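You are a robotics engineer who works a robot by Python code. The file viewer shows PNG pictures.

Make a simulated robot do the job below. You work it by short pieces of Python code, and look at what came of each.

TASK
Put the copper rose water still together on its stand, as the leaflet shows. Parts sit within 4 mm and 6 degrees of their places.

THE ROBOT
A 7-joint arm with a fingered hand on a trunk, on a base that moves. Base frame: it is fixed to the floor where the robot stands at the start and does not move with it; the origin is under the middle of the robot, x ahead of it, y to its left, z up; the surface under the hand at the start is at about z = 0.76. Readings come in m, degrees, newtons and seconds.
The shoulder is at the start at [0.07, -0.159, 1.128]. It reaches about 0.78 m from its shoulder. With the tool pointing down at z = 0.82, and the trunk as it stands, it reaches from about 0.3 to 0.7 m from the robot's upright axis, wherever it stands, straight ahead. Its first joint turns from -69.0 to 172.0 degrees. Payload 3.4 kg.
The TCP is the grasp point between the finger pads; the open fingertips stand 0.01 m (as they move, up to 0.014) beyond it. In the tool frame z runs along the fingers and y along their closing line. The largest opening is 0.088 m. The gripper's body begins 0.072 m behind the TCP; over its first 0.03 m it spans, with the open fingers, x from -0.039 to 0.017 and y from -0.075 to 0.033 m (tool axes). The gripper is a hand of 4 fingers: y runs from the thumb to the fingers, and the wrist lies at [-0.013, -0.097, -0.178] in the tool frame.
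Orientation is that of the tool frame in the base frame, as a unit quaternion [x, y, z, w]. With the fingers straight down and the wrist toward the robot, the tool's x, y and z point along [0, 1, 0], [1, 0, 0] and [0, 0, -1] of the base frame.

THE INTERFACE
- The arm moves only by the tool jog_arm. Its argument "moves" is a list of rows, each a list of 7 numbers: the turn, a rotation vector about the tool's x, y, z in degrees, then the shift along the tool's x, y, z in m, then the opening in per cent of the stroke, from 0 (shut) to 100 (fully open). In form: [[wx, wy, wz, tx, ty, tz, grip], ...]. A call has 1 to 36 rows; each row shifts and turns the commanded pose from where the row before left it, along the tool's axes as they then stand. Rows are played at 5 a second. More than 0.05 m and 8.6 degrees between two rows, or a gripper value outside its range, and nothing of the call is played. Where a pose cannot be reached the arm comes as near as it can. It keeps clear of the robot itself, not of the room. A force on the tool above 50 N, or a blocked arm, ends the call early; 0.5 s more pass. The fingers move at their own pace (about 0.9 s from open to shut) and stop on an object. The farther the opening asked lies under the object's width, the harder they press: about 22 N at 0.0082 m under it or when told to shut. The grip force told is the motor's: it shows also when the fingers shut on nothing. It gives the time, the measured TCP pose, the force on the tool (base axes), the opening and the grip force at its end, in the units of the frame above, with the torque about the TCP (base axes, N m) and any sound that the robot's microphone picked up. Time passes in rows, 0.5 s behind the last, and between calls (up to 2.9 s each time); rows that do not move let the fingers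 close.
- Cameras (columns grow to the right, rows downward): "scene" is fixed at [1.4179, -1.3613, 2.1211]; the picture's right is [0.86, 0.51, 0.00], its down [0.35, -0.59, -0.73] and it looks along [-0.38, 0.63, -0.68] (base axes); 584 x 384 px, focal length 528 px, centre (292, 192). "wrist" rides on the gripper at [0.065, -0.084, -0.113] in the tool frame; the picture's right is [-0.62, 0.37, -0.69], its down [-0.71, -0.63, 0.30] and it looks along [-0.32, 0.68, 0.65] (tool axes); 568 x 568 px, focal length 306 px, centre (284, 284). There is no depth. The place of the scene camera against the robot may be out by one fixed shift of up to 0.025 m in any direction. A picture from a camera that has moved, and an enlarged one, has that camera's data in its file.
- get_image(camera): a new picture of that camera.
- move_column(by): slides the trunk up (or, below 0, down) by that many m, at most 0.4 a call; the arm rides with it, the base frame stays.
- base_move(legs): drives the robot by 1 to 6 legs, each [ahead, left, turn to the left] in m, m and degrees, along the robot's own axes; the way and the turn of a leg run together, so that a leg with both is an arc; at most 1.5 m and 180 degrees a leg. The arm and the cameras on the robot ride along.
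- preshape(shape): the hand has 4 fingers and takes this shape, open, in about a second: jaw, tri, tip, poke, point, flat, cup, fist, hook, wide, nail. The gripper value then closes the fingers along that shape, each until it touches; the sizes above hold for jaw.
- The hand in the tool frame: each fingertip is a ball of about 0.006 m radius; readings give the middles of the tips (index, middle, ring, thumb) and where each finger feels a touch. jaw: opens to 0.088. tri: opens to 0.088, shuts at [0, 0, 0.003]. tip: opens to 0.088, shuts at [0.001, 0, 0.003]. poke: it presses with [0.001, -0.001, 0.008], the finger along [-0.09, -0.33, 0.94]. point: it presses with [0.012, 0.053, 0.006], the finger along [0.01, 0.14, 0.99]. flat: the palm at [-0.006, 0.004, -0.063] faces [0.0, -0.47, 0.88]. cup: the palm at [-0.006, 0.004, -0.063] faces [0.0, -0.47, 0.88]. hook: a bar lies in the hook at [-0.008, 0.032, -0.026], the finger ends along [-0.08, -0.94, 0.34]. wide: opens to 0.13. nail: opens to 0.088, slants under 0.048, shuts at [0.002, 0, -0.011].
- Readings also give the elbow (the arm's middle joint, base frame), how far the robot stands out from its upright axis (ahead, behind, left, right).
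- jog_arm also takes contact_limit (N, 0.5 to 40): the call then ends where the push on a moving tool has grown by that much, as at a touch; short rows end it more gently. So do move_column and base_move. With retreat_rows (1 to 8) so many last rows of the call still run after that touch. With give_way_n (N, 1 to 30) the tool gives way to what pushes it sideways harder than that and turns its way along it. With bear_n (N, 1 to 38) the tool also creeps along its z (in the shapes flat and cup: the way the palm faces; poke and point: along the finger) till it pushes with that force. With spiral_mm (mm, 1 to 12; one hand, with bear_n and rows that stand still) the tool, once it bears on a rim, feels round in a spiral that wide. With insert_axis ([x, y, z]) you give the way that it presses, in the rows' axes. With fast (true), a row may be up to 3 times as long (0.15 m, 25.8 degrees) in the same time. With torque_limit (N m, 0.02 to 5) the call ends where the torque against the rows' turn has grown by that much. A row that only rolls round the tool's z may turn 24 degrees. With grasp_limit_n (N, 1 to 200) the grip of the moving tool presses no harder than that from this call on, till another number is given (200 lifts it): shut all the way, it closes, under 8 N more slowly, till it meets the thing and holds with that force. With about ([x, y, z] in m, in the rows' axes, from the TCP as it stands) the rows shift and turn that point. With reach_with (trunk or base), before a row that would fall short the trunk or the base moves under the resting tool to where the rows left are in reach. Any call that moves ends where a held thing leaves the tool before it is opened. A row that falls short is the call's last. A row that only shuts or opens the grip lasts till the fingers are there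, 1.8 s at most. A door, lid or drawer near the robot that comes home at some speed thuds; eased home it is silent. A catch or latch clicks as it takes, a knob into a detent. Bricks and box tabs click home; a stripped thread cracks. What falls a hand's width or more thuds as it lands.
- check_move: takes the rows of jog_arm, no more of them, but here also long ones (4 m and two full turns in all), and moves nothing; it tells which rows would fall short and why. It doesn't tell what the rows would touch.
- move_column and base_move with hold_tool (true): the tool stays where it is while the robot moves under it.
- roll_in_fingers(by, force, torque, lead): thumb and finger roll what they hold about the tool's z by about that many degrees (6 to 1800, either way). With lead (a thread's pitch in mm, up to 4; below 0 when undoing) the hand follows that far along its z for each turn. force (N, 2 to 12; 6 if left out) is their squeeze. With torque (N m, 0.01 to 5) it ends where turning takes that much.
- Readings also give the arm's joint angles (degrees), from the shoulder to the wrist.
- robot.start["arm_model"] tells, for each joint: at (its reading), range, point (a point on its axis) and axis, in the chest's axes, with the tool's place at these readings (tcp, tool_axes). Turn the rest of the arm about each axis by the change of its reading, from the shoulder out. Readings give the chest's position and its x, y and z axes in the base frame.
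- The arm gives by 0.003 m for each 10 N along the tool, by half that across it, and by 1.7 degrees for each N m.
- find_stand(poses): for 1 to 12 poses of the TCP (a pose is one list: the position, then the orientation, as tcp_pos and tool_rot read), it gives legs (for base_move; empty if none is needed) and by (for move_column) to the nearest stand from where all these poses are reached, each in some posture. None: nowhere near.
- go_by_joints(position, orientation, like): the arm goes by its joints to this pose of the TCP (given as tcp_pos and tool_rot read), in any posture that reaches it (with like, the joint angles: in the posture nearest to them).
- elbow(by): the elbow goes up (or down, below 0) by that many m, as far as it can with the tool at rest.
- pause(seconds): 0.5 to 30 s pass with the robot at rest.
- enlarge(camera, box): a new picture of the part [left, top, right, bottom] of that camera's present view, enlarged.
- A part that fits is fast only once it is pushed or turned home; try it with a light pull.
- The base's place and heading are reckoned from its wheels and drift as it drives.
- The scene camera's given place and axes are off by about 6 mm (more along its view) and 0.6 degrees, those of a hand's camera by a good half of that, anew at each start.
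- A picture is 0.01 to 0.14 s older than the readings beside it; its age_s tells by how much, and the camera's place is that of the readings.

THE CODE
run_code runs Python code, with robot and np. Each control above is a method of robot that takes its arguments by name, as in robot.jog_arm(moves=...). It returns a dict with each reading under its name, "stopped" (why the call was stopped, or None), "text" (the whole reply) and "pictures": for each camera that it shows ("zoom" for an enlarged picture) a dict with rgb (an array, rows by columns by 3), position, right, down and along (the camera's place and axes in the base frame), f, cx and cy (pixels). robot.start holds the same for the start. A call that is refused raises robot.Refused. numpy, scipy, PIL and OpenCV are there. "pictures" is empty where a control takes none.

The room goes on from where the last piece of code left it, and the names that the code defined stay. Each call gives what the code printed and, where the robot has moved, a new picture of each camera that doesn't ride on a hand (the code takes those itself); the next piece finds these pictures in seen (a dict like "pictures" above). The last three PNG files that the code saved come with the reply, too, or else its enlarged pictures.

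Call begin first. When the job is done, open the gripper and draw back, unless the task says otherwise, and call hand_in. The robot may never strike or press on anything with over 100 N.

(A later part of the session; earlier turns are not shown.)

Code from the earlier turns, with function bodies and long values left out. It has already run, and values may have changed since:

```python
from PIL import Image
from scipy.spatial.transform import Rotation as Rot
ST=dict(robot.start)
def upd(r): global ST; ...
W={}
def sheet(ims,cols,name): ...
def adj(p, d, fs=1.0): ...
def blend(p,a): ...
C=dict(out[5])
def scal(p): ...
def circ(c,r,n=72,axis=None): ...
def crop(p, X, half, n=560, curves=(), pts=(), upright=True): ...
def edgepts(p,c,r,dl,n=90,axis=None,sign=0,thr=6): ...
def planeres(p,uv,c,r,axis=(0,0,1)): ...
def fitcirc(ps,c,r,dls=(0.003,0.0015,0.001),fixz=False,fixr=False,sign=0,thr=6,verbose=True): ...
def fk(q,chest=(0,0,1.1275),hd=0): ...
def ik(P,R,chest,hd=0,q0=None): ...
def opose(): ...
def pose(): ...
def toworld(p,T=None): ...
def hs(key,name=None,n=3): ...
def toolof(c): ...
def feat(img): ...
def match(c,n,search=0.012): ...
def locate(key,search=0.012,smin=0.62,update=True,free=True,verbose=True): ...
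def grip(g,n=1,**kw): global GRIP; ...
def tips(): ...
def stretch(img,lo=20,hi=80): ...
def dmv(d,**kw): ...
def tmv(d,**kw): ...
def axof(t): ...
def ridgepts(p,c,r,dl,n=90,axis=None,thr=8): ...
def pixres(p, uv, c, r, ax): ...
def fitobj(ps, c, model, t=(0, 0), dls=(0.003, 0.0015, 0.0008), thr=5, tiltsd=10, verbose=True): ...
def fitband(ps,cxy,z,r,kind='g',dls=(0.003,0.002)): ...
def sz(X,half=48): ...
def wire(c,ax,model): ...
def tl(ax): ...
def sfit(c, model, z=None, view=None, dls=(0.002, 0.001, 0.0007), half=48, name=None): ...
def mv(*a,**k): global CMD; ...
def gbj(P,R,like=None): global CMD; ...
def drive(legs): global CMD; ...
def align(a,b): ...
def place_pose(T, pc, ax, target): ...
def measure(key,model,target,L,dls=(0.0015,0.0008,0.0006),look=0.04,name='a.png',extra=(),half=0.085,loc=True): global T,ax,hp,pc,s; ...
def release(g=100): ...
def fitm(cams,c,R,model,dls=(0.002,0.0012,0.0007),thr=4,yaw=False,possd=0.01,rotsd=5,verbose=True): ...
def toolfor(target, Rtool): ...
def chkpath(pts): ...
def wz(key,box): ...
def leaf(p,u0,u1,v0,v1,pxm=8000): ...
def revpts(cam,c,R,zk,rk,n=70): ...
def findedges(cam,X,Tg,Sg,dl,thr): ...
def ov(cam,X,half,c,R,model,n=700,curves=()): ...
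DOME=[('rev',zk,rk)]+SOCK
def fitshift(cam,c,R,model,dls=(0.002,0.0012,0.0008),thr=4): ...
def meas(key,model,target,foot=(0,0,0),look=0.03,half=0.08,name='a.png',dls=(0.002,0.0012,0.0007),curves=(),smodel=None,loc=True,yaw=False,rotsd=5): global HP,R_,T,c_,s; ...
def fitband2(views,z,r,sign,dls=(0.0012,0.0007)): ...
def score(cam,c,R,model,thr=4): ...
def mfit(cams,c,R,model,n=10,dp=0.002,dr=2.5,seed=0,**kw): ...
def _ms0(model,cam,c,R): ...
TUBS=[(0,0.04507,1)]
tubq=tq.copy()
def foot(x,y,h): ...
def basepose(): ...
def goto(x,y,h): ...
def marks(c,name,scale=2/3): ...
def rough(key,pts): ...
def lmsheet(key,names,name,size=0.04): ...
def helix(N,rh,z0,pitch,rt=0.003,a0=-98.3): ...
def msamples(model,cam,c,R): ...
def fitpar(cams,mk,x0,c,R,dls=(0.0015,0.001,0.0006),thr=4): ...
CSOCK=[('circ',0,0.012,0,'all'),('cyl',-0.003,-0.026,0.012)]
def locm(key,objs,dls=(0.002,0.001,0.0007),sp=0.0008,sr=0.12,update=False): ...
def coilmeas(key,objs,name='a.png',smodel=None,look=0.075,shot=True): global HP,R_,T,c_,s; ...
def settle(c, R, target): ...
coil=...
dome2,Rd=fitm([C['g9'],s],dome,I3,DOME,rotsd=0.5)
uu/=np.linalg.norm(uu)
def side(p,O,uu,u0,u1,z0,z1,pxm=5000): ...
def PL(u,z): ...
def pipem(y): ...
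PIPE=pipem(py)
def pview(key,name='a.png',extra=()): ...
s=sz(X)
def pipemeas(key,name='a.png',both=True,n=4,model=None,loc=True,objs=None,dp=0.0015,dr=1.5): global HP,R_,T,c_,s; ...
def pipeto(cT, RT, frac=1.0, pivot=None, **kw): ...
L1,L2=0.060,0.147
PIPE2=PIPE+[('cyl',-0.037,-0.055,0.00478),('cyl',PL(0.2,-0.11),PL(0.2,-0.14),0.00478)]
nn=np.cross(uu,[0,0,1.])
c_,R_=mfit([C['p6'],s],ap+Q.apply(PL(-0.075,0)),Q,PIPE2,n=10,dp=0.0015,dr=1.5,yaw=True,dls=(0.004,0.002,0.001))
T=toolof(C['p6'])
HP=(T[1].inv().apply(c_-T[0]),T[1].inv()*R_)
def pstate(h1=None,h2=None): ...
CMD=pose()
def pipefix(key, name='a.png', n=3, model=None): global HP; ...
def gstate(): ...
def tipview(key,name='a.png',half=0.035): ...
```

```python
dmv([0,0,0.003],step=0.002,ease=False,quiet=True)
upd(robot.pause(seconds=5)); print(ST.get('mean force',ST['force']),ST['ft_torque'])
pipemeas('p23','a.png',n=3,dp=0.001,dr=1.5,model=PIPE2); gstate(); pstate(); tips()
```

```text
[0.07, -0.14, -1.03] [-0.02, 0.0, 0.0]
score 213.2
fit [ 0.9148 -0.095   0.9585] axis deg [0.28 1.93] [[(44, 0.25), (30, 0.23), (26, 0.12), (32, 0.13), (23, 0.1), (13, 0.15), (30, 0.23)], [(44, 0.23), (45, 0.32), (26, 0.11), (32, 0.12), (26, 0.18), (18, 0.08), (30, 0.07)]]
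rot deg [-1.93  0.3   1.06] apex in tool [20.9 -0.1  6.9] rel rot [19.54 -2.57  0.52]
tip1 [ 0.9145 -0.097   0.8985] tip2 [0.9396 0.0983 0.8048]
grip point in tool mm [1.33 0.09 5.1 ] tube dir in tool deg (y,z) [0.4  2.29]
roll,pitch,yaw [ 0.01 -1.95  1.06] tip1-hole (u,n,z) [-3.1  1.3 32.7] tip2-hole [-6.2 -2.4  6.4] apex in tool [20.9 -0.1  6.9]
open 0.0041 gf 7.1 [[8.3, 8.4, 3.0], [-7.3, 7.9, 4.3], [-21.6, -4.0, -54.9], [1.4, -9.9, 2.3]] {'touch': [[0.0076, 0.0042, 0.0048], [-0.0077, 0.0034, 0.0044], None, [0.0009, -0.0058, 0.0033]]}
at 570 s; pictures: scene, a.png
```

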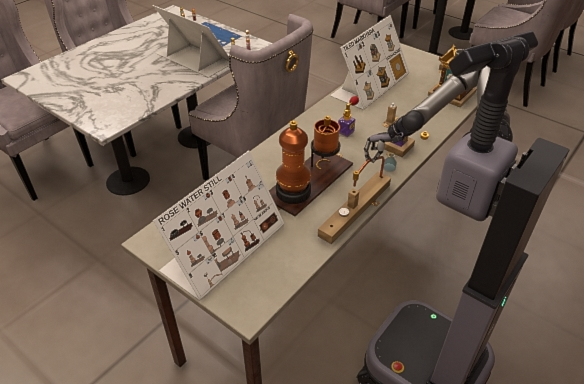

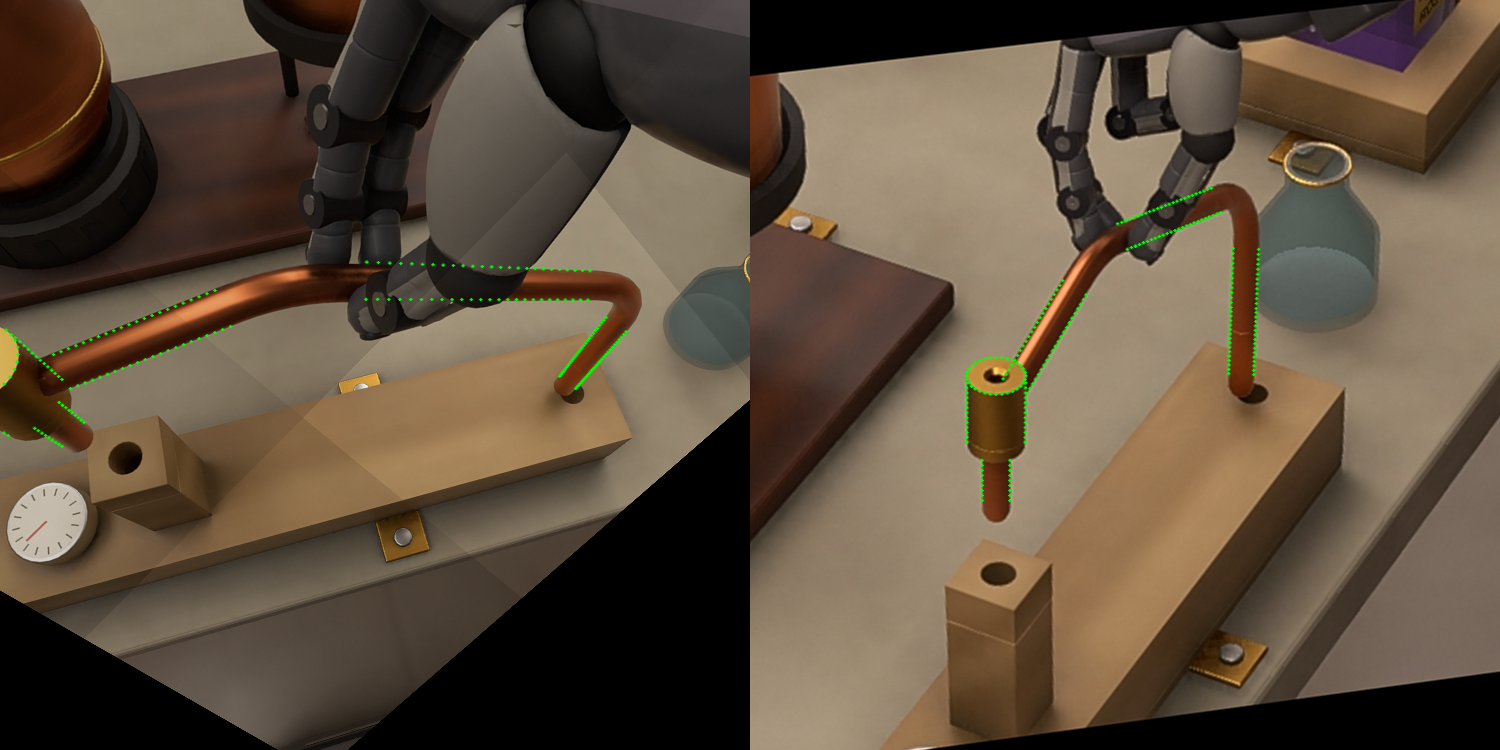

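```python
print(dome2,coil)
S1=np.array([0.6774,-0.1138,1.0896]); S2=np.array([0.7078,0.0854,1.0024])
def pipetarget(h,S1=None,S2=None,pitch=0):
    S1=globals()['S1'] if S1 is None else S1; S2=globals()['S2'] if S2 is None else S2
    d=S2-S1; yaw=np.degrees(np.arctan2(d[1],d[0])-np.arctan2(uu[1],uu[0]))
    RT=Rot.from_euler('z',yaw,degrees=True)*Rot.from_rotvec(nn*pitch,degrees=True)
    mid=(S1+S2)/2+[0,0,h]
    return mid-RT.apply((PL(0,-L1)+PL(0.2,-L2))/2),RT
def toolpipe(cT,RT):
    Rt=RT*HP[1].inv(); return cT-Rt.apply(HP[0]),Rt
cT,RT=pipetarget(0.03); Pt,Rt=toolpipe(cT,RT); print(cT,Pt)
P0=CMD[0]; w1=P0+[-0.005,0,0.04]; w2=np.array([P0[0]-0.07,P0[1],Pt[2]+0.005]); 
print(chkpath([(w1,CMD[1]),(w2,Rt),(Pt,Rt)]))
mv(w1,step=0.006); tips()
mv(w2,Rt,step=0.01); tips()
pipemeas('p24','a.png',n=2,dp=0.001,dr=1.5,model=PIPE2,both=False); gstate(); pstate(S1,S2)
```

```text
[ 0.6774 -0.1138  1.0896] [0.7078 0.0854 1.0024]
[ 0.6775 -0.1131  1.1795] [ 0.6923 -0.0172  1.1799]
True
t 572.0 world [0.9222 0.0007 0.9961] err [ 0.4 -0.3  0.3] deg 0.4 F [0.5, -1.5, -0.9] T [-0.03, -0.01, 0.01] open 0.0041 gf 7.1 q [139, 59, 33, 138, -126, -38, 100] stop None
    ['touch: [[0.0081, 0.0031, 0.0042], [-0.0072, 0.0047, 0.0047], -, [0.0007, -0.0056, 0.003]]', "joints allow a turn about the tool's z of: [210.0, -210.0]"]
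open 0.0041 gf 7.1 [[8.3, 8.4, 3.0], [-7.3, 7.9, 4.3], [-21.6, -4.0, -54.9], [1.4, -9.9, 2.3]] {'touch': [[0.0081, 0.0031, 0.0042], [-0.0072, 0.0047, 0.0047], None, [0.0007, -0.0056, 0.003]]}
t 576.9 world [ 0.8572 -0.0004  1.184 ] err [ 0.4 -1.4 -0.9] deg 0.27 F [0.0, -0.1, -1.6] T [-0.01, -0.01, 0.01] open 0.0039 gf 7.1 q [154, 46, 46, 112, -71, -49, 64] stop None
    ['touch: [[0.0074, 0.0041, 0.0031], [-0.0064, 0.004, 0.0043], -, [0.0025, -0.006, 0.0029]]', "joints allow a turn about the tool's z of: [140.0, -160.0]"]
open 0.0039 gf 7.1 [[8.1, 7.6, 3.9], [-7.3, 7.9, 4.3], [-21.6, -4.0, -54.9], [2.2, -10.1, 3.1]] {'touch': [[0.0074, 0.0041, 0.0031], [-0.0064, 0.004, 0.0043], None, [0.0025, -0.006, 0.0029]]}
score 103.0
fit [ 0.8396 -0.095   1.1833] axis deg [-0.27  0.31] [[(44, 0.22), (35, 0.19), (26, 0.16), (32, 0.08), (23, 0.04), (13, 0.23), (30, 0.17)]]
rot deg [-0.31 -0.28 -2.02] apex in tool [21.2  0.7  7.6] rel rot [19.04 -3.45 -0.93]
tip1 [ 0.8398 -0.0953  1.1234] tip2 [0.8764 0.1009 1.0354]
grip point in tool mm [1.69 0.31 5.9 ] tube dir in tool deg (y,z) [-1.1   2.66]
roll,pitch,yaw [-0.32 -0.27 -2.02] tip1-hole (u,n,z) [ 42.1 158.   33.8] tip2-hole [ 40.  164.6  33. ] apex in tool [21.2  0.7  7.6]
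at 577 s; pictures: scene, a.png
```

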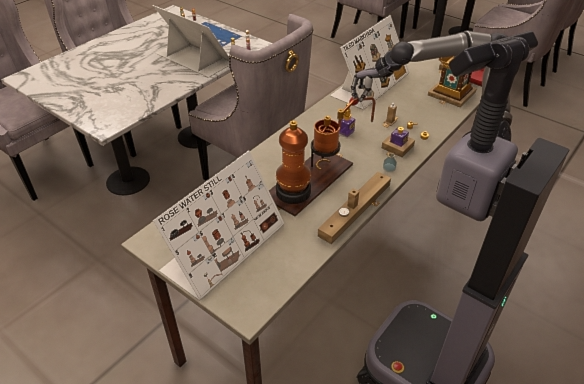

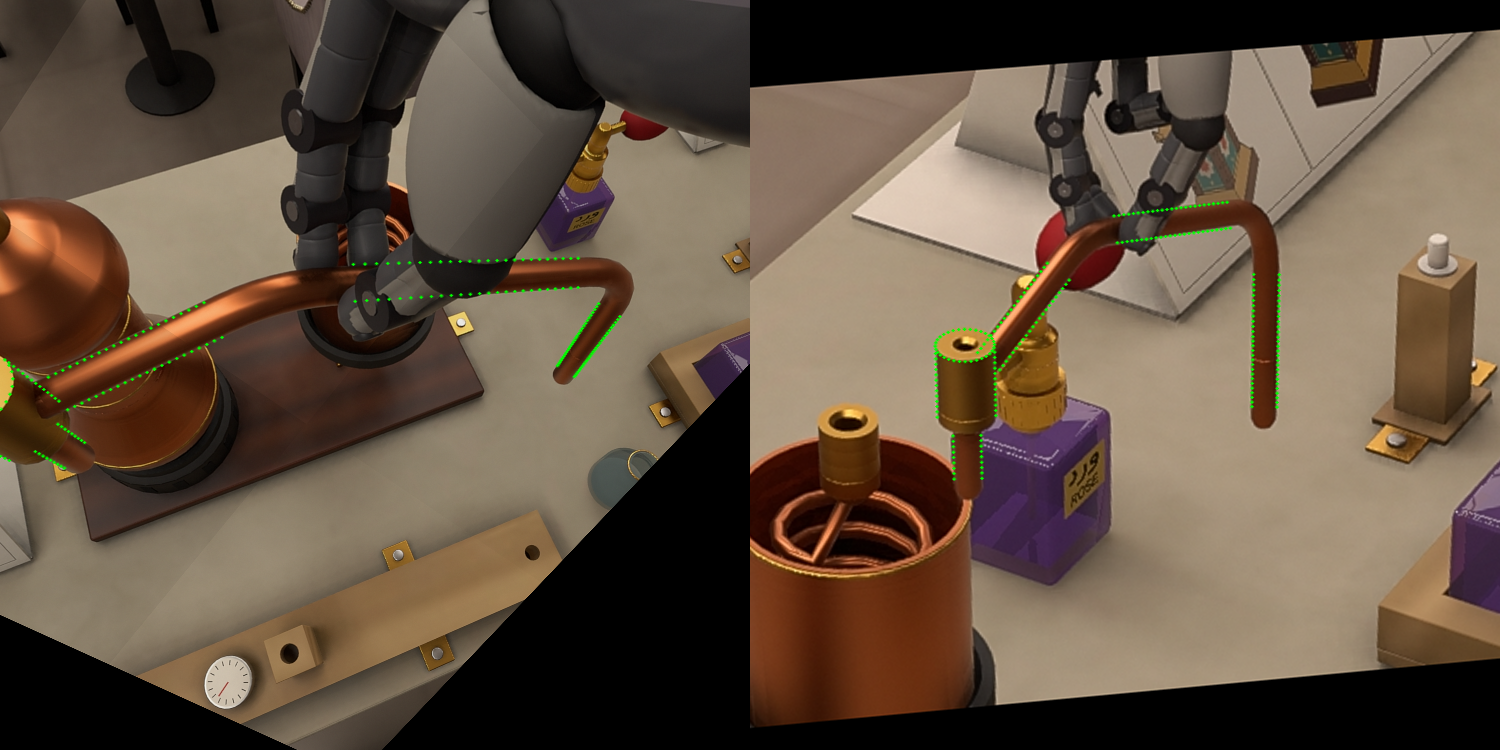

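```python
print(DOME,CSOCK)
cT,RT=pipetarget(0.022); Pt,Rt=toolpipe(cT,RT)
mv(Pt+[0,0,0.01],Rt,step=0.01,quiet=True); mv(Pt,step=0.004); tips()
pipemeas('p25','a.png',n=2,dp=0.001,dr=1.5,model=PIPE2); gstate(); pstate(S1,S2)
```

```text
[('rev', array([-0.096, -0.088, -0.08 , -0.072, -0.064, -0.056, -0.048, -0.04 , -0.032]), array([0.0412, 0.046 , 0.0498, 0.0511, 0.0503, 0.0475, 0.0411, 0.0336, 0.0251])), ('circ', 0, 0.013, 0, 'all'), ('cyl', -0.003, -0.019, 0.013)] [('circ', 0, 0.012, 0, 'all'), ('cyl', -0.003, -0.026, 0.012)]
t 583.5 world [ 0.6921 -0.0167  1.1729] err [-0.4 -0.1  0.3] deg 0.04 F [0.3, 0.5, -1.3] T [0.0, 0.01, 0.03] open 0.0036 gf 6.8 q [127, 22, 56, 65, -60, -49, 41] stop None
    ['touch: [[0.0074, 0.0046, 0.0032], [-0.0074, 0.004, 0.0056], -, [0.0015, -0.006, 0.0039]]', "joints allow a turn about the tool's z of: [60.0, -60.0]"]
open 0.0036 gf 6.8 [[7.7, 7.4, 2.9], [-7.3, 7.9, 4.3], [-21.6, -4.0, -54.9], [0.9, -9.8, 2.8]] {'touch': [[0.0074, 0.0046, 0.0032], [-0.0074, 0.004, 0.0056], None, [0.0015, -0.006, 0.0039]]}
too few landmarks
score 149.4
fit [ 0.6802 -0.1121  1.1724] axis deg [0.65 0.74] [[(33, 0.37), (33, 0.22), (26, 0.44), (31, 0.53), (21, 0.09), (12, 0.13), (23, 0.33)], [(43, 0.51), (46, 0.33), (26, 0.2), (32, 0.08), (26, 0.16), (18, 0.26), (30, 0.08)]]
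rot deg [-0.73  0.66  1.09] apex in tool [20.4 -0.3  7.6] rel rot [18.41 -2.07  0.25]
tip1 [ 0.6795 -0.1129  1.1124] tip2 [0.704  0.0844 1.0225]
grip point in tool mm [ 0.87 -0.17  6.22] tube dir in tool deg (y,z) [0.38 3.48]
roll,pitch,yaw [ 0.54 -0.82  1.09] tip1-hole (u,n,z) [ 1.2  2.  22.8] tip2-hole [-1.6 -3.6 20.1] apex in tool [20.4 -0.3  7.6]
at 583 s; pictures: scene, a.png
```

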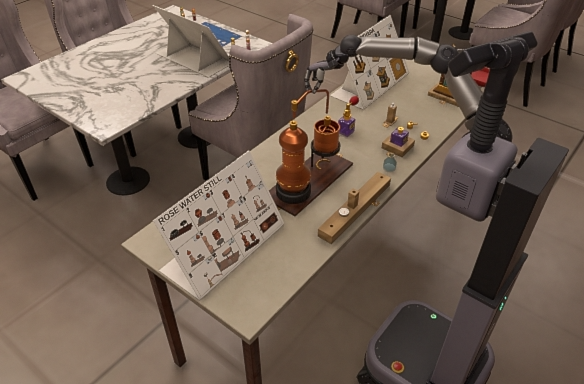

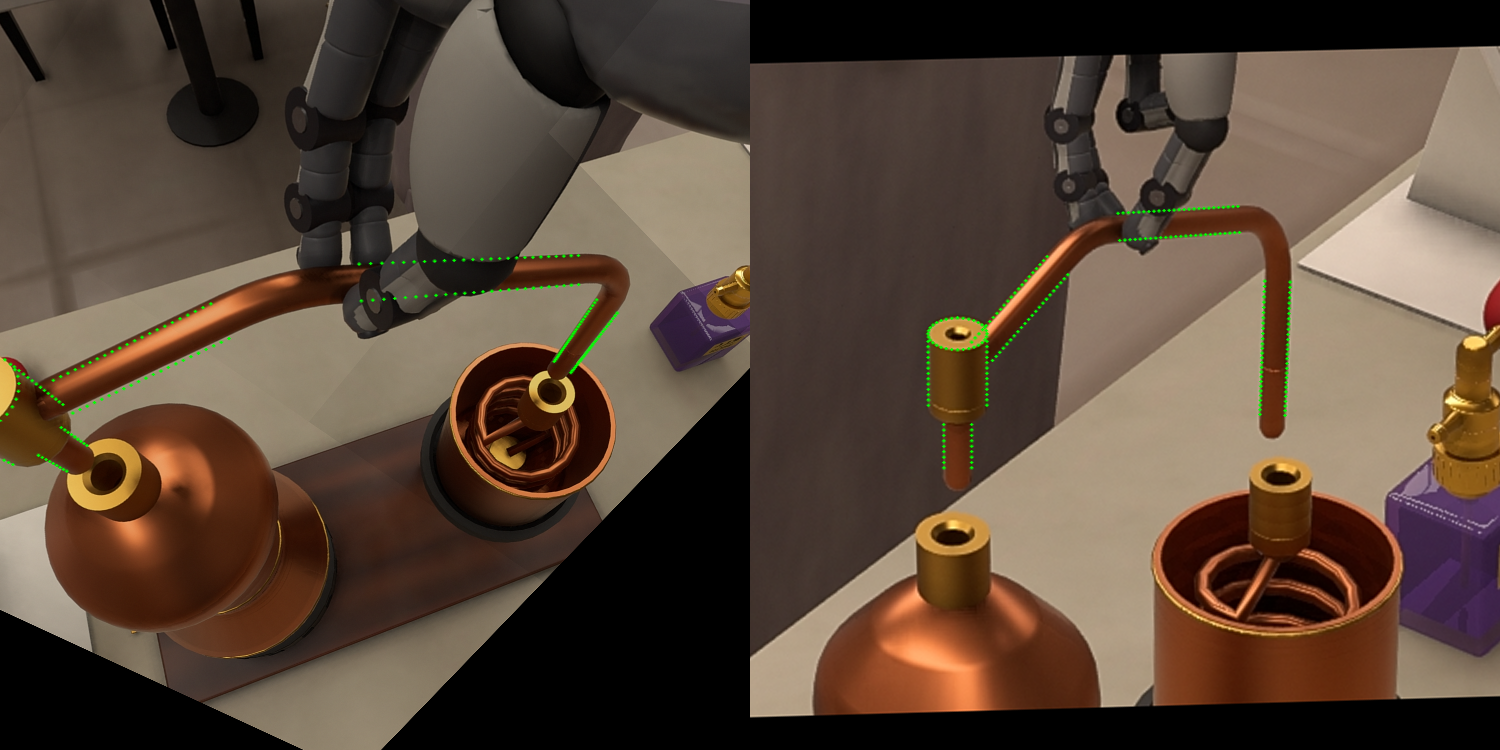

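```python
I_=Rot.identity()
OBJ=[(S1,I_,DOME),(S2,I_,CSOCK),(tubq,I_,[('circ',0,TUBS[0][2],0,'all')])]
print(TUBS)
def refit(key,name='a.png',n=4,model=None,dp=0.001,dr=1.0,dls=(0.004,0.002,0.001,0.0007),objs=None):
    global T,c_,R_,HP,s
    model=model or PIPE2; objs=objs or OBJ[:2]
    C[key]=toworld(W[key]['odo']); locm(key,objs,dls=dls,sp=0.0015,sr=0.2)
    T=toolof(C[key]); c0,R0_=T[0]+T[1].apply(HP[0]),T[1]*HP[1]; X=c0+R0_.apply(PL(0.1,-0.07))
    c_,R_=mfit([C[key],s],c0,R0_,model,n=n,dp=dp,dr=dr,yaw=True,dls=(0.003,0.002,0.001))
    HP=(T[1].inv().apply(c_-T[0]),T[1].inv()*R_)
    print('T-pose mm',np.round((T[0]-pose()[0])*1000,1),np.round((T[1]*pose()[1].inv()).as_rotvec(degrees=True),2)); gstate(); pstate(S1,S2)
    ims=[]
    for q in (C[key],s):
        for X_,o in ((S1,objs[0]),(S2,objs[1])):
            P_,_,S_,_=msamples(o[2],q,o[0],o[1])
            ims.append(ov(q,X_+[0,0,0.012],0.035,c_,R_,model,n=600,curves=[P_[~np.isnan(S_)]]))
    sheet(ims,2,name)
refit('p25')
```

```text
[(0, 0.04507, 1)]
locm shift [-0.03 -0.25 -0.26] rot [-0.22  0.03 -0.08] [(88, 0.07), (50, 0.12)]
score 220.7
fit [ 0.6802 -0.1122  1.1725] axis deg [0.86 0.72] [[(44, 0.33), (33, 0.22), (26, 0.17), (32, 0.05), (23, 0.03), (11, 0.16), (30, 0.19)], [(43, 0.54), (46, 0.27), (26, 0.07), (32, 0.1), (26, 0.16), (18, 0.23), (30, 0.08)]]
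T-pose mm [ 0.7  0.8 -0.6] [ 0.14 -0.14 -0.09]
grip point in tool mm [ 1.33 -0.06  5.81] tube dir in tool deg (y,z) [0.42 3.65]
roll,pitch,yaw [ 0.75 -0.84  0.92] tip1-hole (u,n,z) [ 1.1  1.8 22.9] tip2-hole [-1.7 -3.5 20.2] apex in tool [20.9 -0.2  7.1]
at 583 s; pictures: a.png
```

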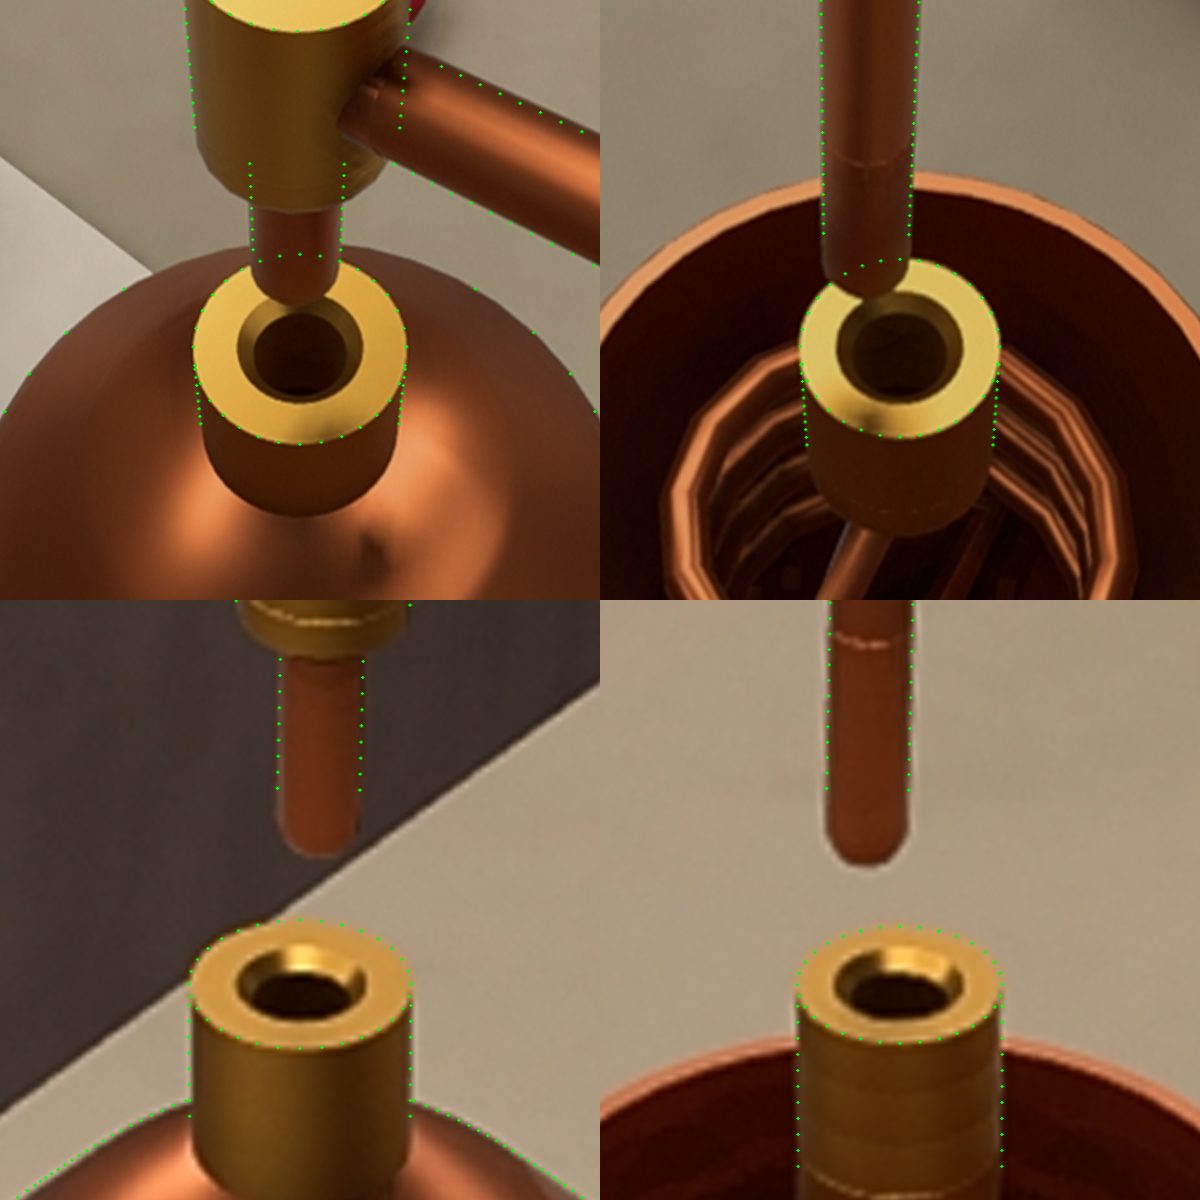

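```python
def shot(key):
    global s
    hs(key); t=pose(); X=t[0]+t[1].apply(HP[0])+ (t[1]*HP[1]).apply(PL(0.1,-0.07)); s=sz(X,half=52)
def pmove(cT,RT,frac=1.0,**kw):
    # rigid motion that takes the measured pipe to (cT,RT), applied on the measured arm pose
    Q=Rot.from_rotvec((RT*R_.inv()).as_rotvec()*frac); pv=PL(0.1,-0.1)
    a=c_+R_.apply(pv); b=a+(cT+RT.apply(pv)-a)*frac
    return mv(b+Q.apply(T[0]-a),Q*T[1],frm=T,**kw)
cT,RT=pipetarget(0.005)
pmove(cT,RT,step=0.002,hold=2,contact_limit=2.5); tips()
shot('p26'); refit('p26')
```

```text
t 586.2 world [ 0.6913 -0.0191  1.157 ] err [-0.8 -2.1  1.3] deg 0.4 F [-0.05, 0.4, -1.12] T [0.01, 0.03, 0.0] open 0.0036 gf 7.0 q [126, 21, 54, 66, -61, -48, 44] stop None
    ['touch: [[0.0086, 0.0041, 0.0038], [-0.0072, 0.0044, 0.0046], -, [0.0006, -0.0064, 0.0043]]', "joints allow a turn about the tool's z of: [60.0, -70.0]"]
open 0.0036 gf 7.0 [[7.7, 7.4, 2.9], [-7.3, 7.9, 4.3], [-21.6, -4.0, -54.9], [0.9, -9.8, 2.8]] {'touch': [[0.0086, 0.0041, 0.0038], [-0.0072, 0.0044, 0.0046], None, [0.0006, -0.0064, 0.0043]]}
locm shift [ 0.34  0.29 -1.28] rot [-0.11 -0.02 -0.06] [(91, 0.08), (51, 0.12)]
score 222.0
fit [ 0.677  -0.1129  1.1551] axis deg [0.1  0.35] [[(44, 0.3), (36, 0.2), (26, 0.16), (32, 0.06), (23, 0.09), (12, 0.36), (30, 0.26)], [(42, 0.54), (44, 0.21), (26, 0.06), (32, 0.16), (26, 0.09), (18, 0.23), (30, 0.07)]]
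T-pose mm [ 0.7  2.2 -1.2] [ 0.07 -0.08  0.03]
grip point in tool mm [1.39 0.01 5.9 ] tube dir in tool deg (y,z) [0.47 3.86]
roll,pitch,yaw [ 0.05 -0.36 -0.52] tip1-hole (u,n,z) [ 0.4 -0.6  5.5] tip2-hole [-1.6  0.2  4.4] apex in tool [21.  -0.1  7.2]
at 586 s; pictures: scene, a.png
```

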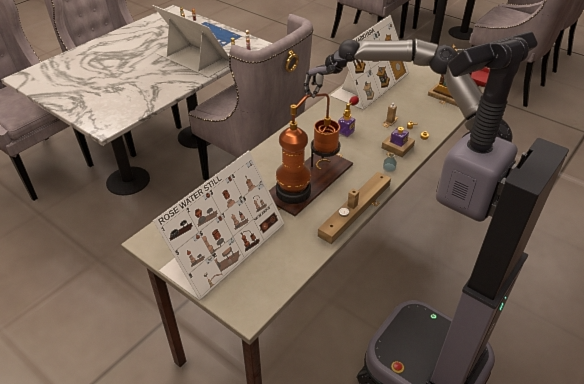

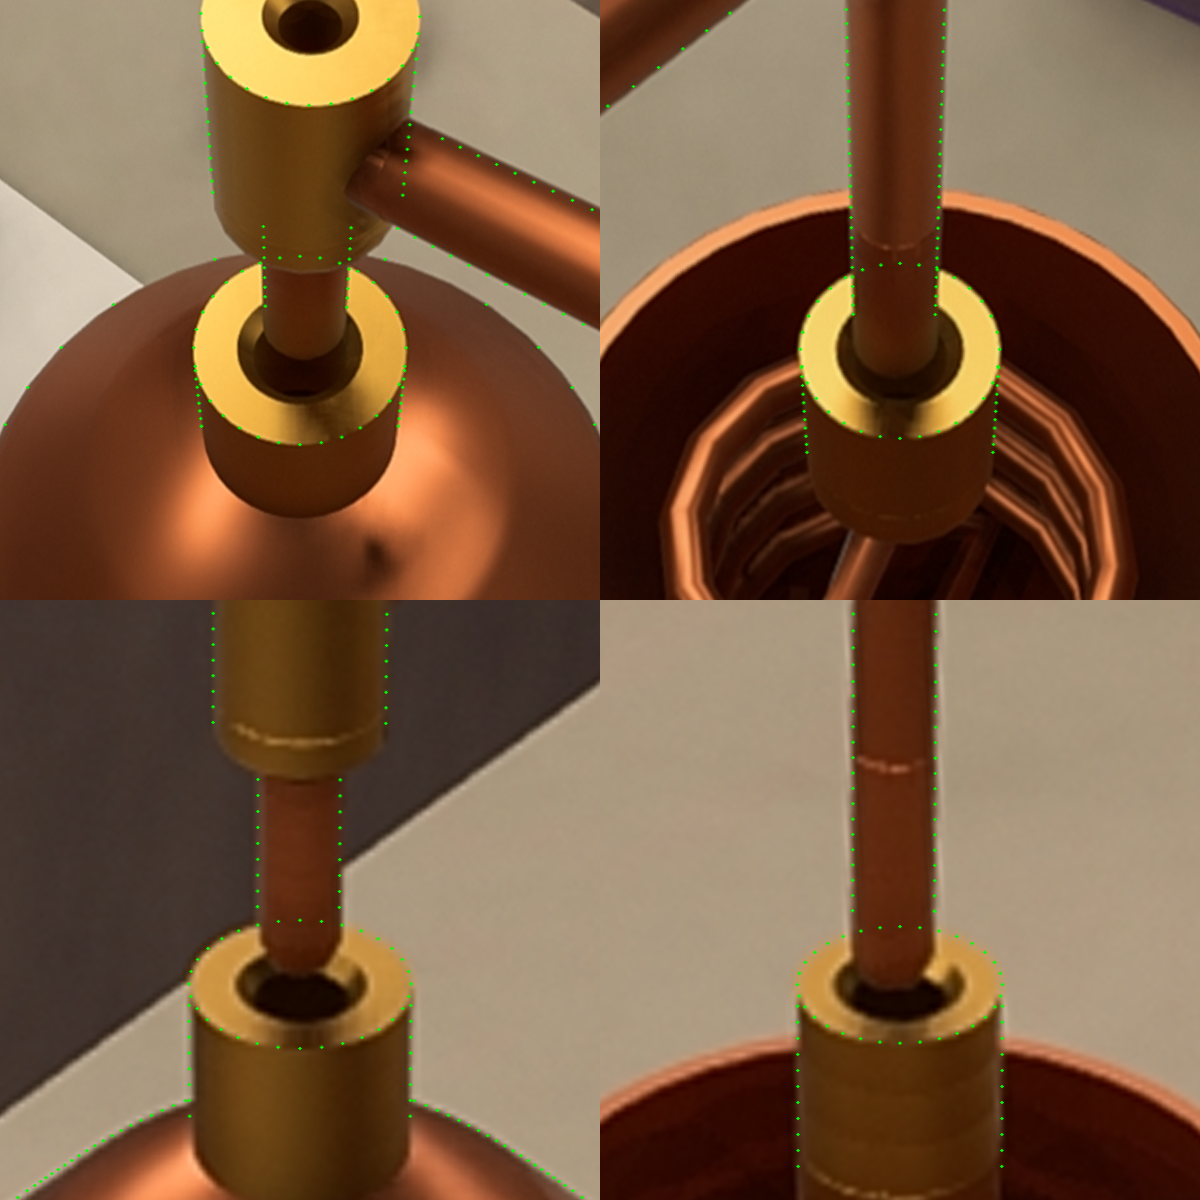

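```python
dmv(np.array([0,0,-0.002])+0.0006*uu+0.0002*nn,step=0.001,ease=False,contact_limit=2.5,quiet=True)
dmv([0,0,-0.013],step=0.001,ease=False,hold=3,contact_limit=2.5); tips()
shot('p27'); refit('p27',model=PIPE,dls=(0.003,0.001,0.0007))
```

```text
t 590.5 world [ 0.6907 -0.0176  1.1418] err [-1.6 -1.1  1.1] deg 0.4 F [0.14, -0.06, -0.58] T [0.01, 0.0, 0.01] open 0.0036 gf 7.0 q [126, 22, 53, 68, -62, -46, 45] stop None
    ['touch: [[0.0074, 0.0038, 0.0043], [-0.0064, 0.0044, 0.0055], -, [0.001, -0.0059, 0.0044]]', "joints allow a turn about the tool's z of: [60.0, -70.0]"]
open 0.0036 gf 7.0 [[7.7, 7.4, 2.9], [-7.3, 7.9, 4.3], [-21.6, -4.0, -54.9], [0.9, -9.8, 2.8]] {'touch': [[0.0074, 0.0038, 0.0043], [-0.0064, 0.0044, 0.0055], None, [0.001, -0.0059, 0.0044]]}
locm shift [ 0.28  0.01 -0.67] rot [-0.09 -0.05 -0.08] [(86, 0.09), (50, 0.12)]
score 164.0
fit [ 0.6771 -0.1127  1.1401] axis deg [0.01 0.12] [[(44, 0.42), (33, 0.23), (26, 0.23), (32, 0.03), (23, 0.05)], [(42, 0.5), (45, 0.23), (26, 0.07), (32, 0.08), (26, 0.18)]]
T-pose mm [ 1.   1.  -0.6] [ 0.08 -0.09  0.04]
grip point in tool mm [ 1.36 -0.03  5.95] tube dir in tool deg (y,z) [0.66 3.63]
roll,pitch,yaw [-0.01 -0.12 -0.28] tip1-hole (u,n,z) [ 1.  -0.4 -9.5] tip2-hole [-0.7 -0.4 -9.7] apex in tool [20.9 -0.2  7.3]
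at 591 s; pictures: scene, a.png
```

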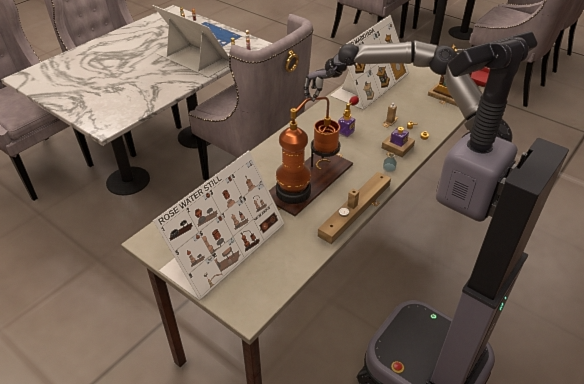

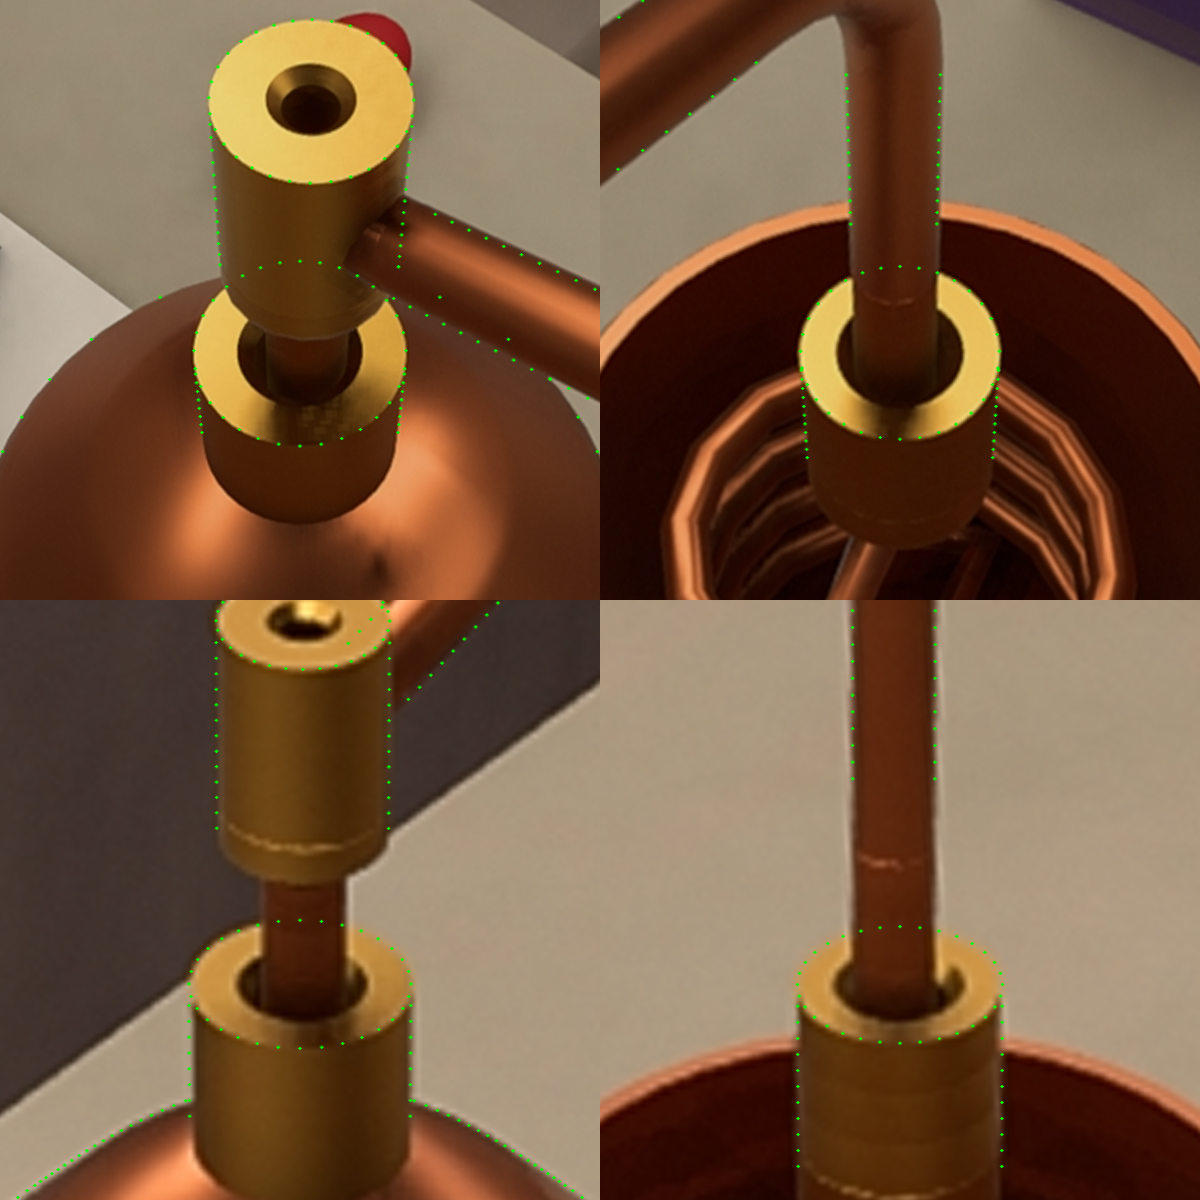

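```python
dmv([0,0,-0.017],step=0.001,ease=False,hold=3,contact_limit=3); tips()
shot('p28'); refit('p28',model=PIPE,dls=(0.003,0.001,0.0007))
```

```text
t 594.2 world [ 0.6919 -0.0172  1.1303] err [-0.4 -0.8  6.6] deg 0.4 F [-0.7, -0.5, 0.3] T [-0.01, 0.01, 0.04] open 0.0039 gf 7.1 q [124, 22, 54, 69, -64, -45, 46] stop stopped in row 16: the force on the tool changed by as much as was asked; the commanded pose now lies on the row's line, as far along as the tool got
    ['touch: [[0.0075, 0.0044, 0.0033], [-0.0069, 0.0044, 0.004], -, [0.0006, -0.0058, 0.003]]', "joints allow a turn about the tool's z of: [60.0, -70.0]", "stopped in row 16: the force on the tool changed by as much as was asked; the commanded pose now lies on the row's line, as far along as the tool got"]
open 0.0039 gf 7.1 [[7.7, 7.4, 2.9], [-7.3, 7.9, 4.3], [-21.6, -4.0, -54.9], [0.9, -9.8, 2.8]] {'touch': [[0.0075, 0.0044, 0.0033], [-0.0069, 0.0044, 0.004], None, [0.0006, -0.0058, 0.003]]}
locm shift [-0.35 -0.58 -0.29] rot [-0.06  0.06 -0.03] [(82, 0.12), (49, 0.12)]
score 165.5
fit [ 0.677  -0.1132  1.1288] axis deg [ 0.21 -0.12] [[(44, 0.42), (32, 0.2), (26, 0.2), (32, 0.02), (23, 0.08)], [(42, 0.53), (45, 0.21), (26, 0.05), (32, 0.08), (26, 0.21)]]
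T-pose mm [ 0.   0.1 -0.3] [0.08 0.01 0.01]
grip point in tool mm [ 1.54 -0.03  5.7 ] tube dir in tool deg (y,z) [0.57 3.41]
roll,pitch,yaw [ 0.22  0.09 -0.46] tip1-hole (u,n,z) [  0.6  -0.7 -20.8] tip2-hole [ -0.8  -0.4 -20.3] apex in tool [21.1 -0.2  7.1]
at 594 s; pictures: scene, a.png
```

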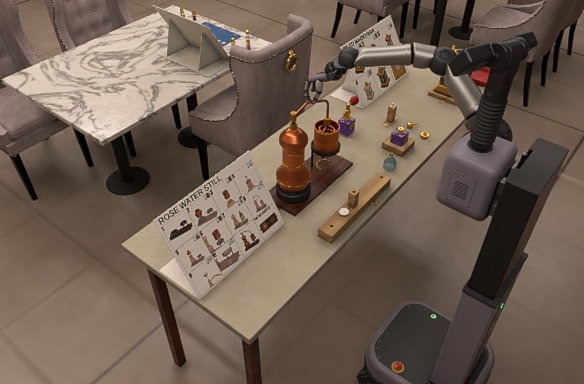

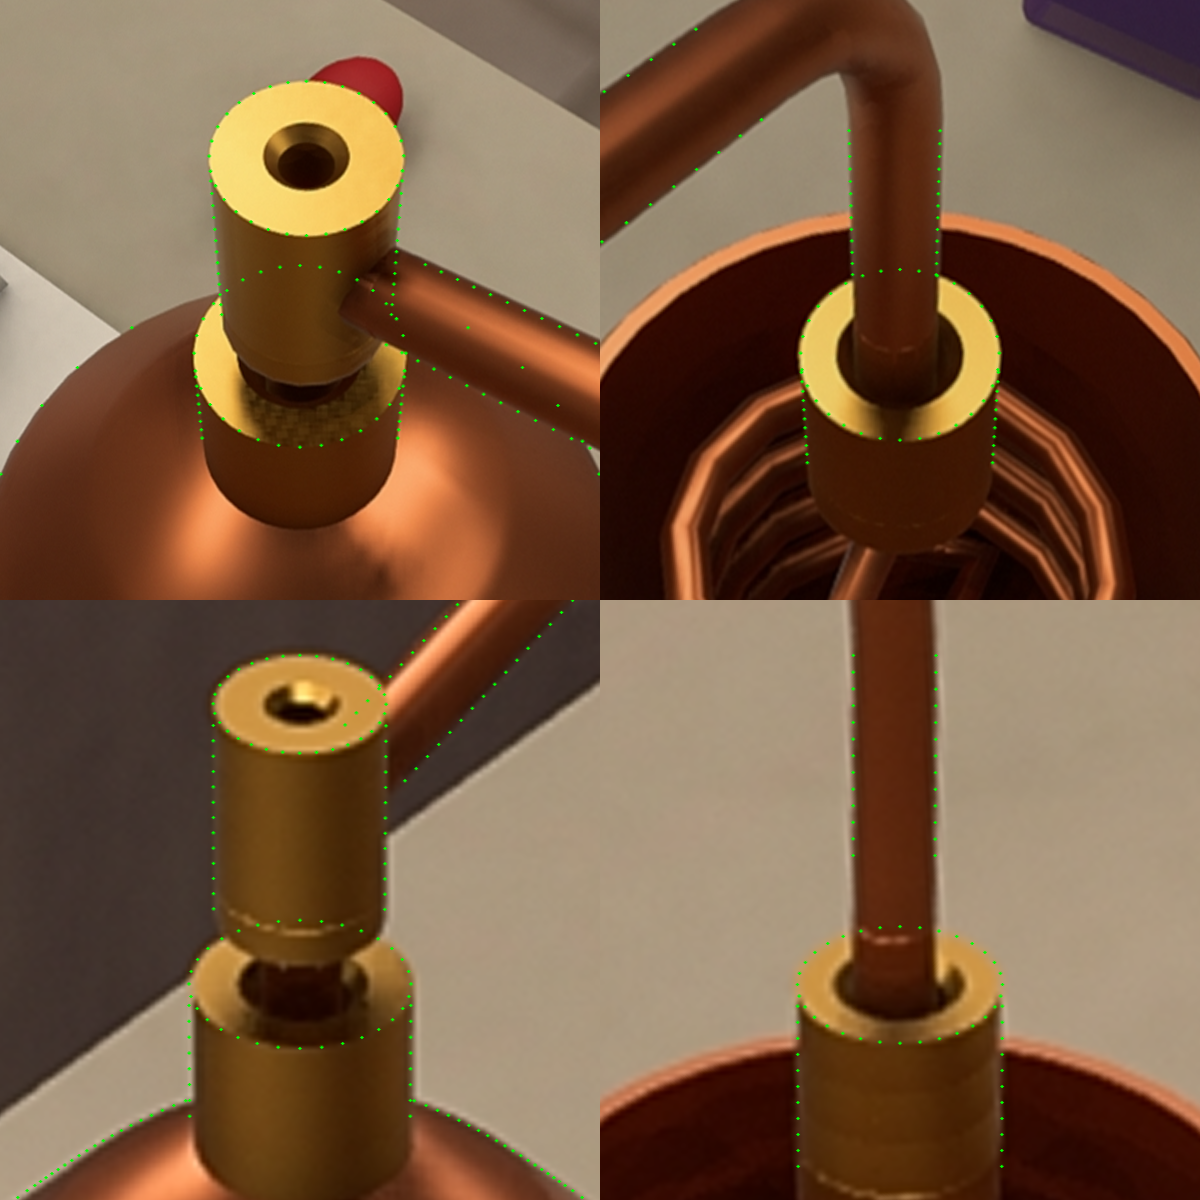

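```python
cP,RP=c_.copy(),R_
release(40)
tmv([0,0,-0.03],step=0.006,contact_limit=3)
t=pose(); HP=(t[1].inv().apply(cP-t[0]),t[1].inv()*RP)
shot('p29'); refit('p29',model=PIPE,dls=(0.003,0.001,0.0007))
print([k for k in C.keys()])
```

```text
open 0.036 gf 0.2 [[7.8, 22.5, 3.2], [-7.0, 24.0, 3.3], [-21.4, -5.3, -47.8], [0.2, -25.2, 2.3]] {}
t 599.8 world [ 0.6942 -0.0077  1.1585] err [ 1.1  0.1 -0.2] deg 0.11 F [-0.5, -0.8, 0.6] T [0.0, -0.01, -0.01] open 0.036 gf 0.1 q [126, 23, 55, 67, -62, -48, 43] stop None
    ["joints allow a turn about the tool's z of: [60.0, -70.0]"]
locm shift [-0.65 -0.18  0.52] rot [-0.11  0.07 -0.06] [(83, 0.13), (50, 0.16)]
score 160.3
fit [ 0.6769 -0.1131  1.1288] axis deg [ 0.26 -0.1 ] [[(44, 0.44), (28, 0.13), (26, 0.28), (32, 0.02), (26, 0.09)], [(43, 0.47), (50, 0.24), (26, 0.06), (32, 0.12), (26, 0.19)]]
T-pose mm [-0.   0.   0.1] [ 0.16 -0.04 -0.01]
grip point in tool mm [ 1.6   0.91 35.88] tube dir in tool deg (y,z) [0.55 3.44]
roll,pitch,yaw [ 0.27  0.06 -0.52] tip1-hole (u,n,z) [  0.7  -0.8 -20.8] tip2-hole [ -0.7  -0.4 -20.4] apex in tool [21.2  0.8 37.3]
['h0', 'h1', 'h2', 'h3', 'h4', 'h5', 'S1', 's0', 's1', 's2', 's3', 's4', 'a1', 'a2', 'a3', 'a4', 'a5', 'a6', 'a7', 'a8', 'b1', 'b2', 'b3', 'b4', 'b5', 'b6', 'b7', 'b8', 'b9', 'c1', 'c2', 'c3', 'c4', 'c5', 'c6', 'c7', 'd1', 'd2', 'd3', 'd4', 'd5', 'd6', 'd7', 'd8', 'd9', 'e1', 'e2', 'e3', 'e4', 'e5', 'e6', 'e7', 'e8', 'e9', 'e10', 'f1', 'f2', 'f3', 'f4', 'g1', 'g2', 'g3', 'g4', 'g5', 'g6', 'g7', 'g8', 'g9', 'p1', 'p2', 'p3', 'p4', 'p5', 'p6', 'p7', 'p8', 'p9', 'p10', 'p11', 'p12', 'p13', 'p14', 'p15', 'p16', 'p17', 'p18', 'p19', 'p20', 'p21', 'p22', 'p23', 'p24', 'p25', 'p26', 'p27', 'p28', 'p29']
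at 600 s; pictures: scene, a.png
```

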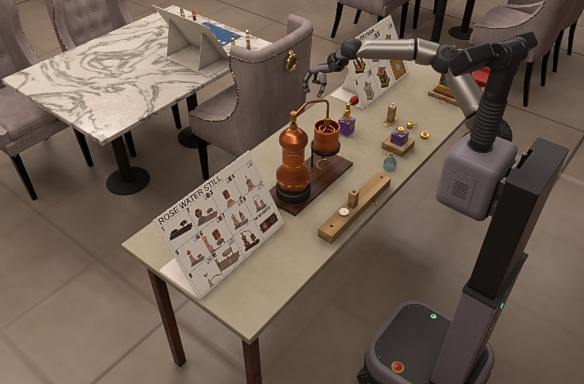

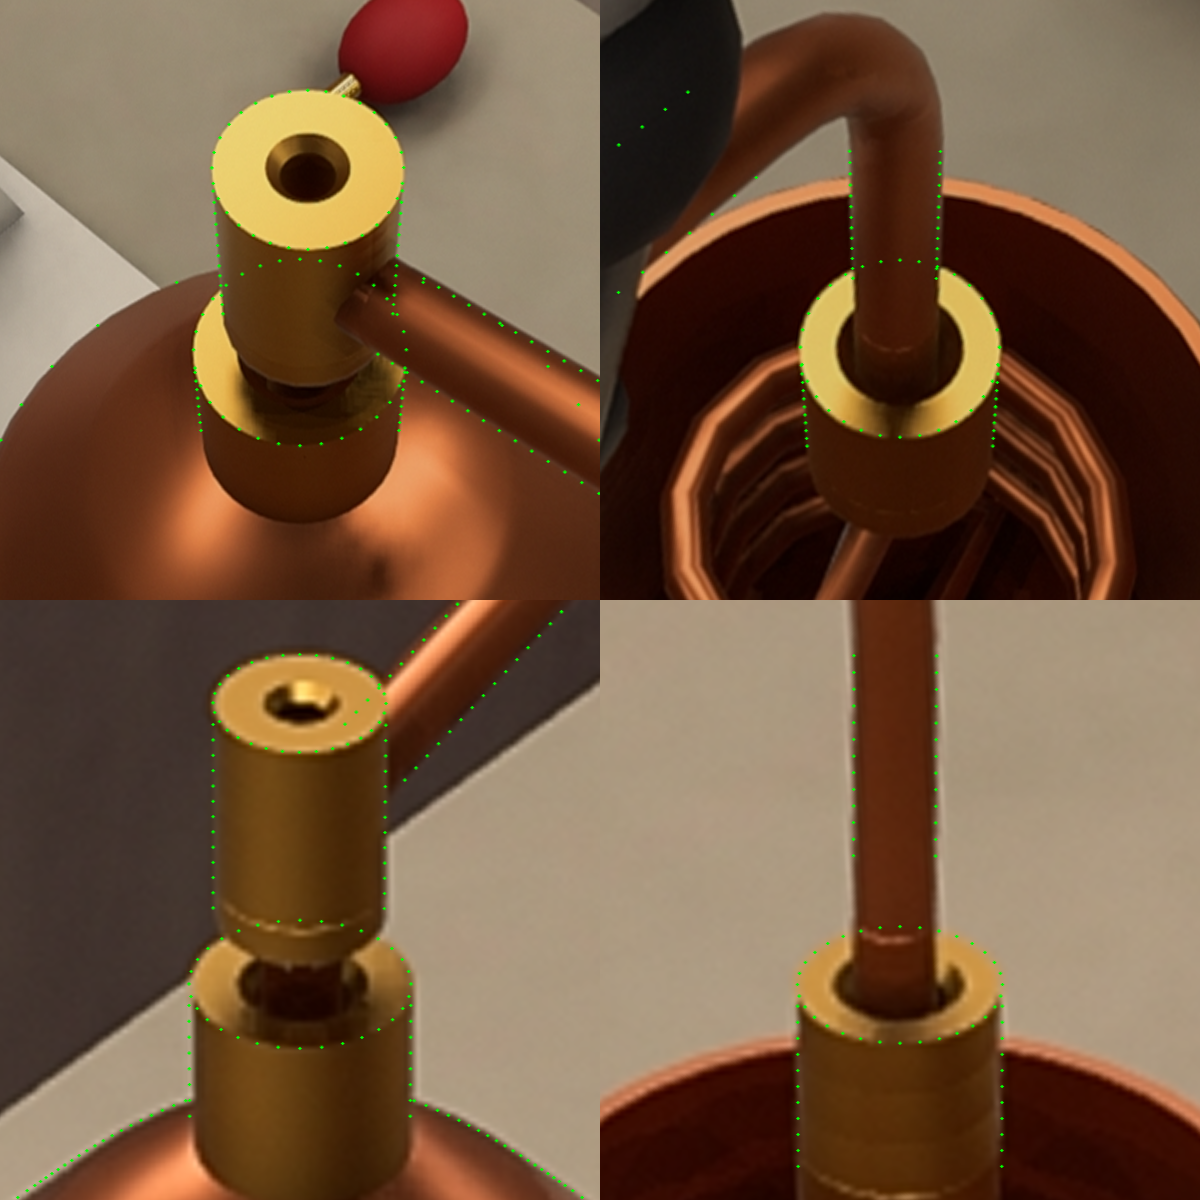

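```python
PIPEPOSE=(c_.copy(),R_)
def zz(box,name,scale=2):
    p=robot.enlarge(camera='scene',box=box)['pictures']['zoom']; im=Image.fromarray(p['rgb']); im=im.resize((im.width*scale,im.height*scale),Image.BICUBIC); im.save(name); return p
zz([225,190,295,262],'a.png'); zz([185,235,255,300],'b.png')
import glob,os
print(sorted(glob.glob('*.png')))
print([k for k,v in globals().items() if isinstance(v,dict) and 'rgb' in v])
```

```text
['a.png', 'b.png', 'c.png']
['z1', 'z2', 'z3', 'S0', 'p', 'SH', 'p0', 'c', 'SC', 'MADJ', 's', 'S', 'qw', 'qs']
at 600 s; pictures: a.png, b.png
```

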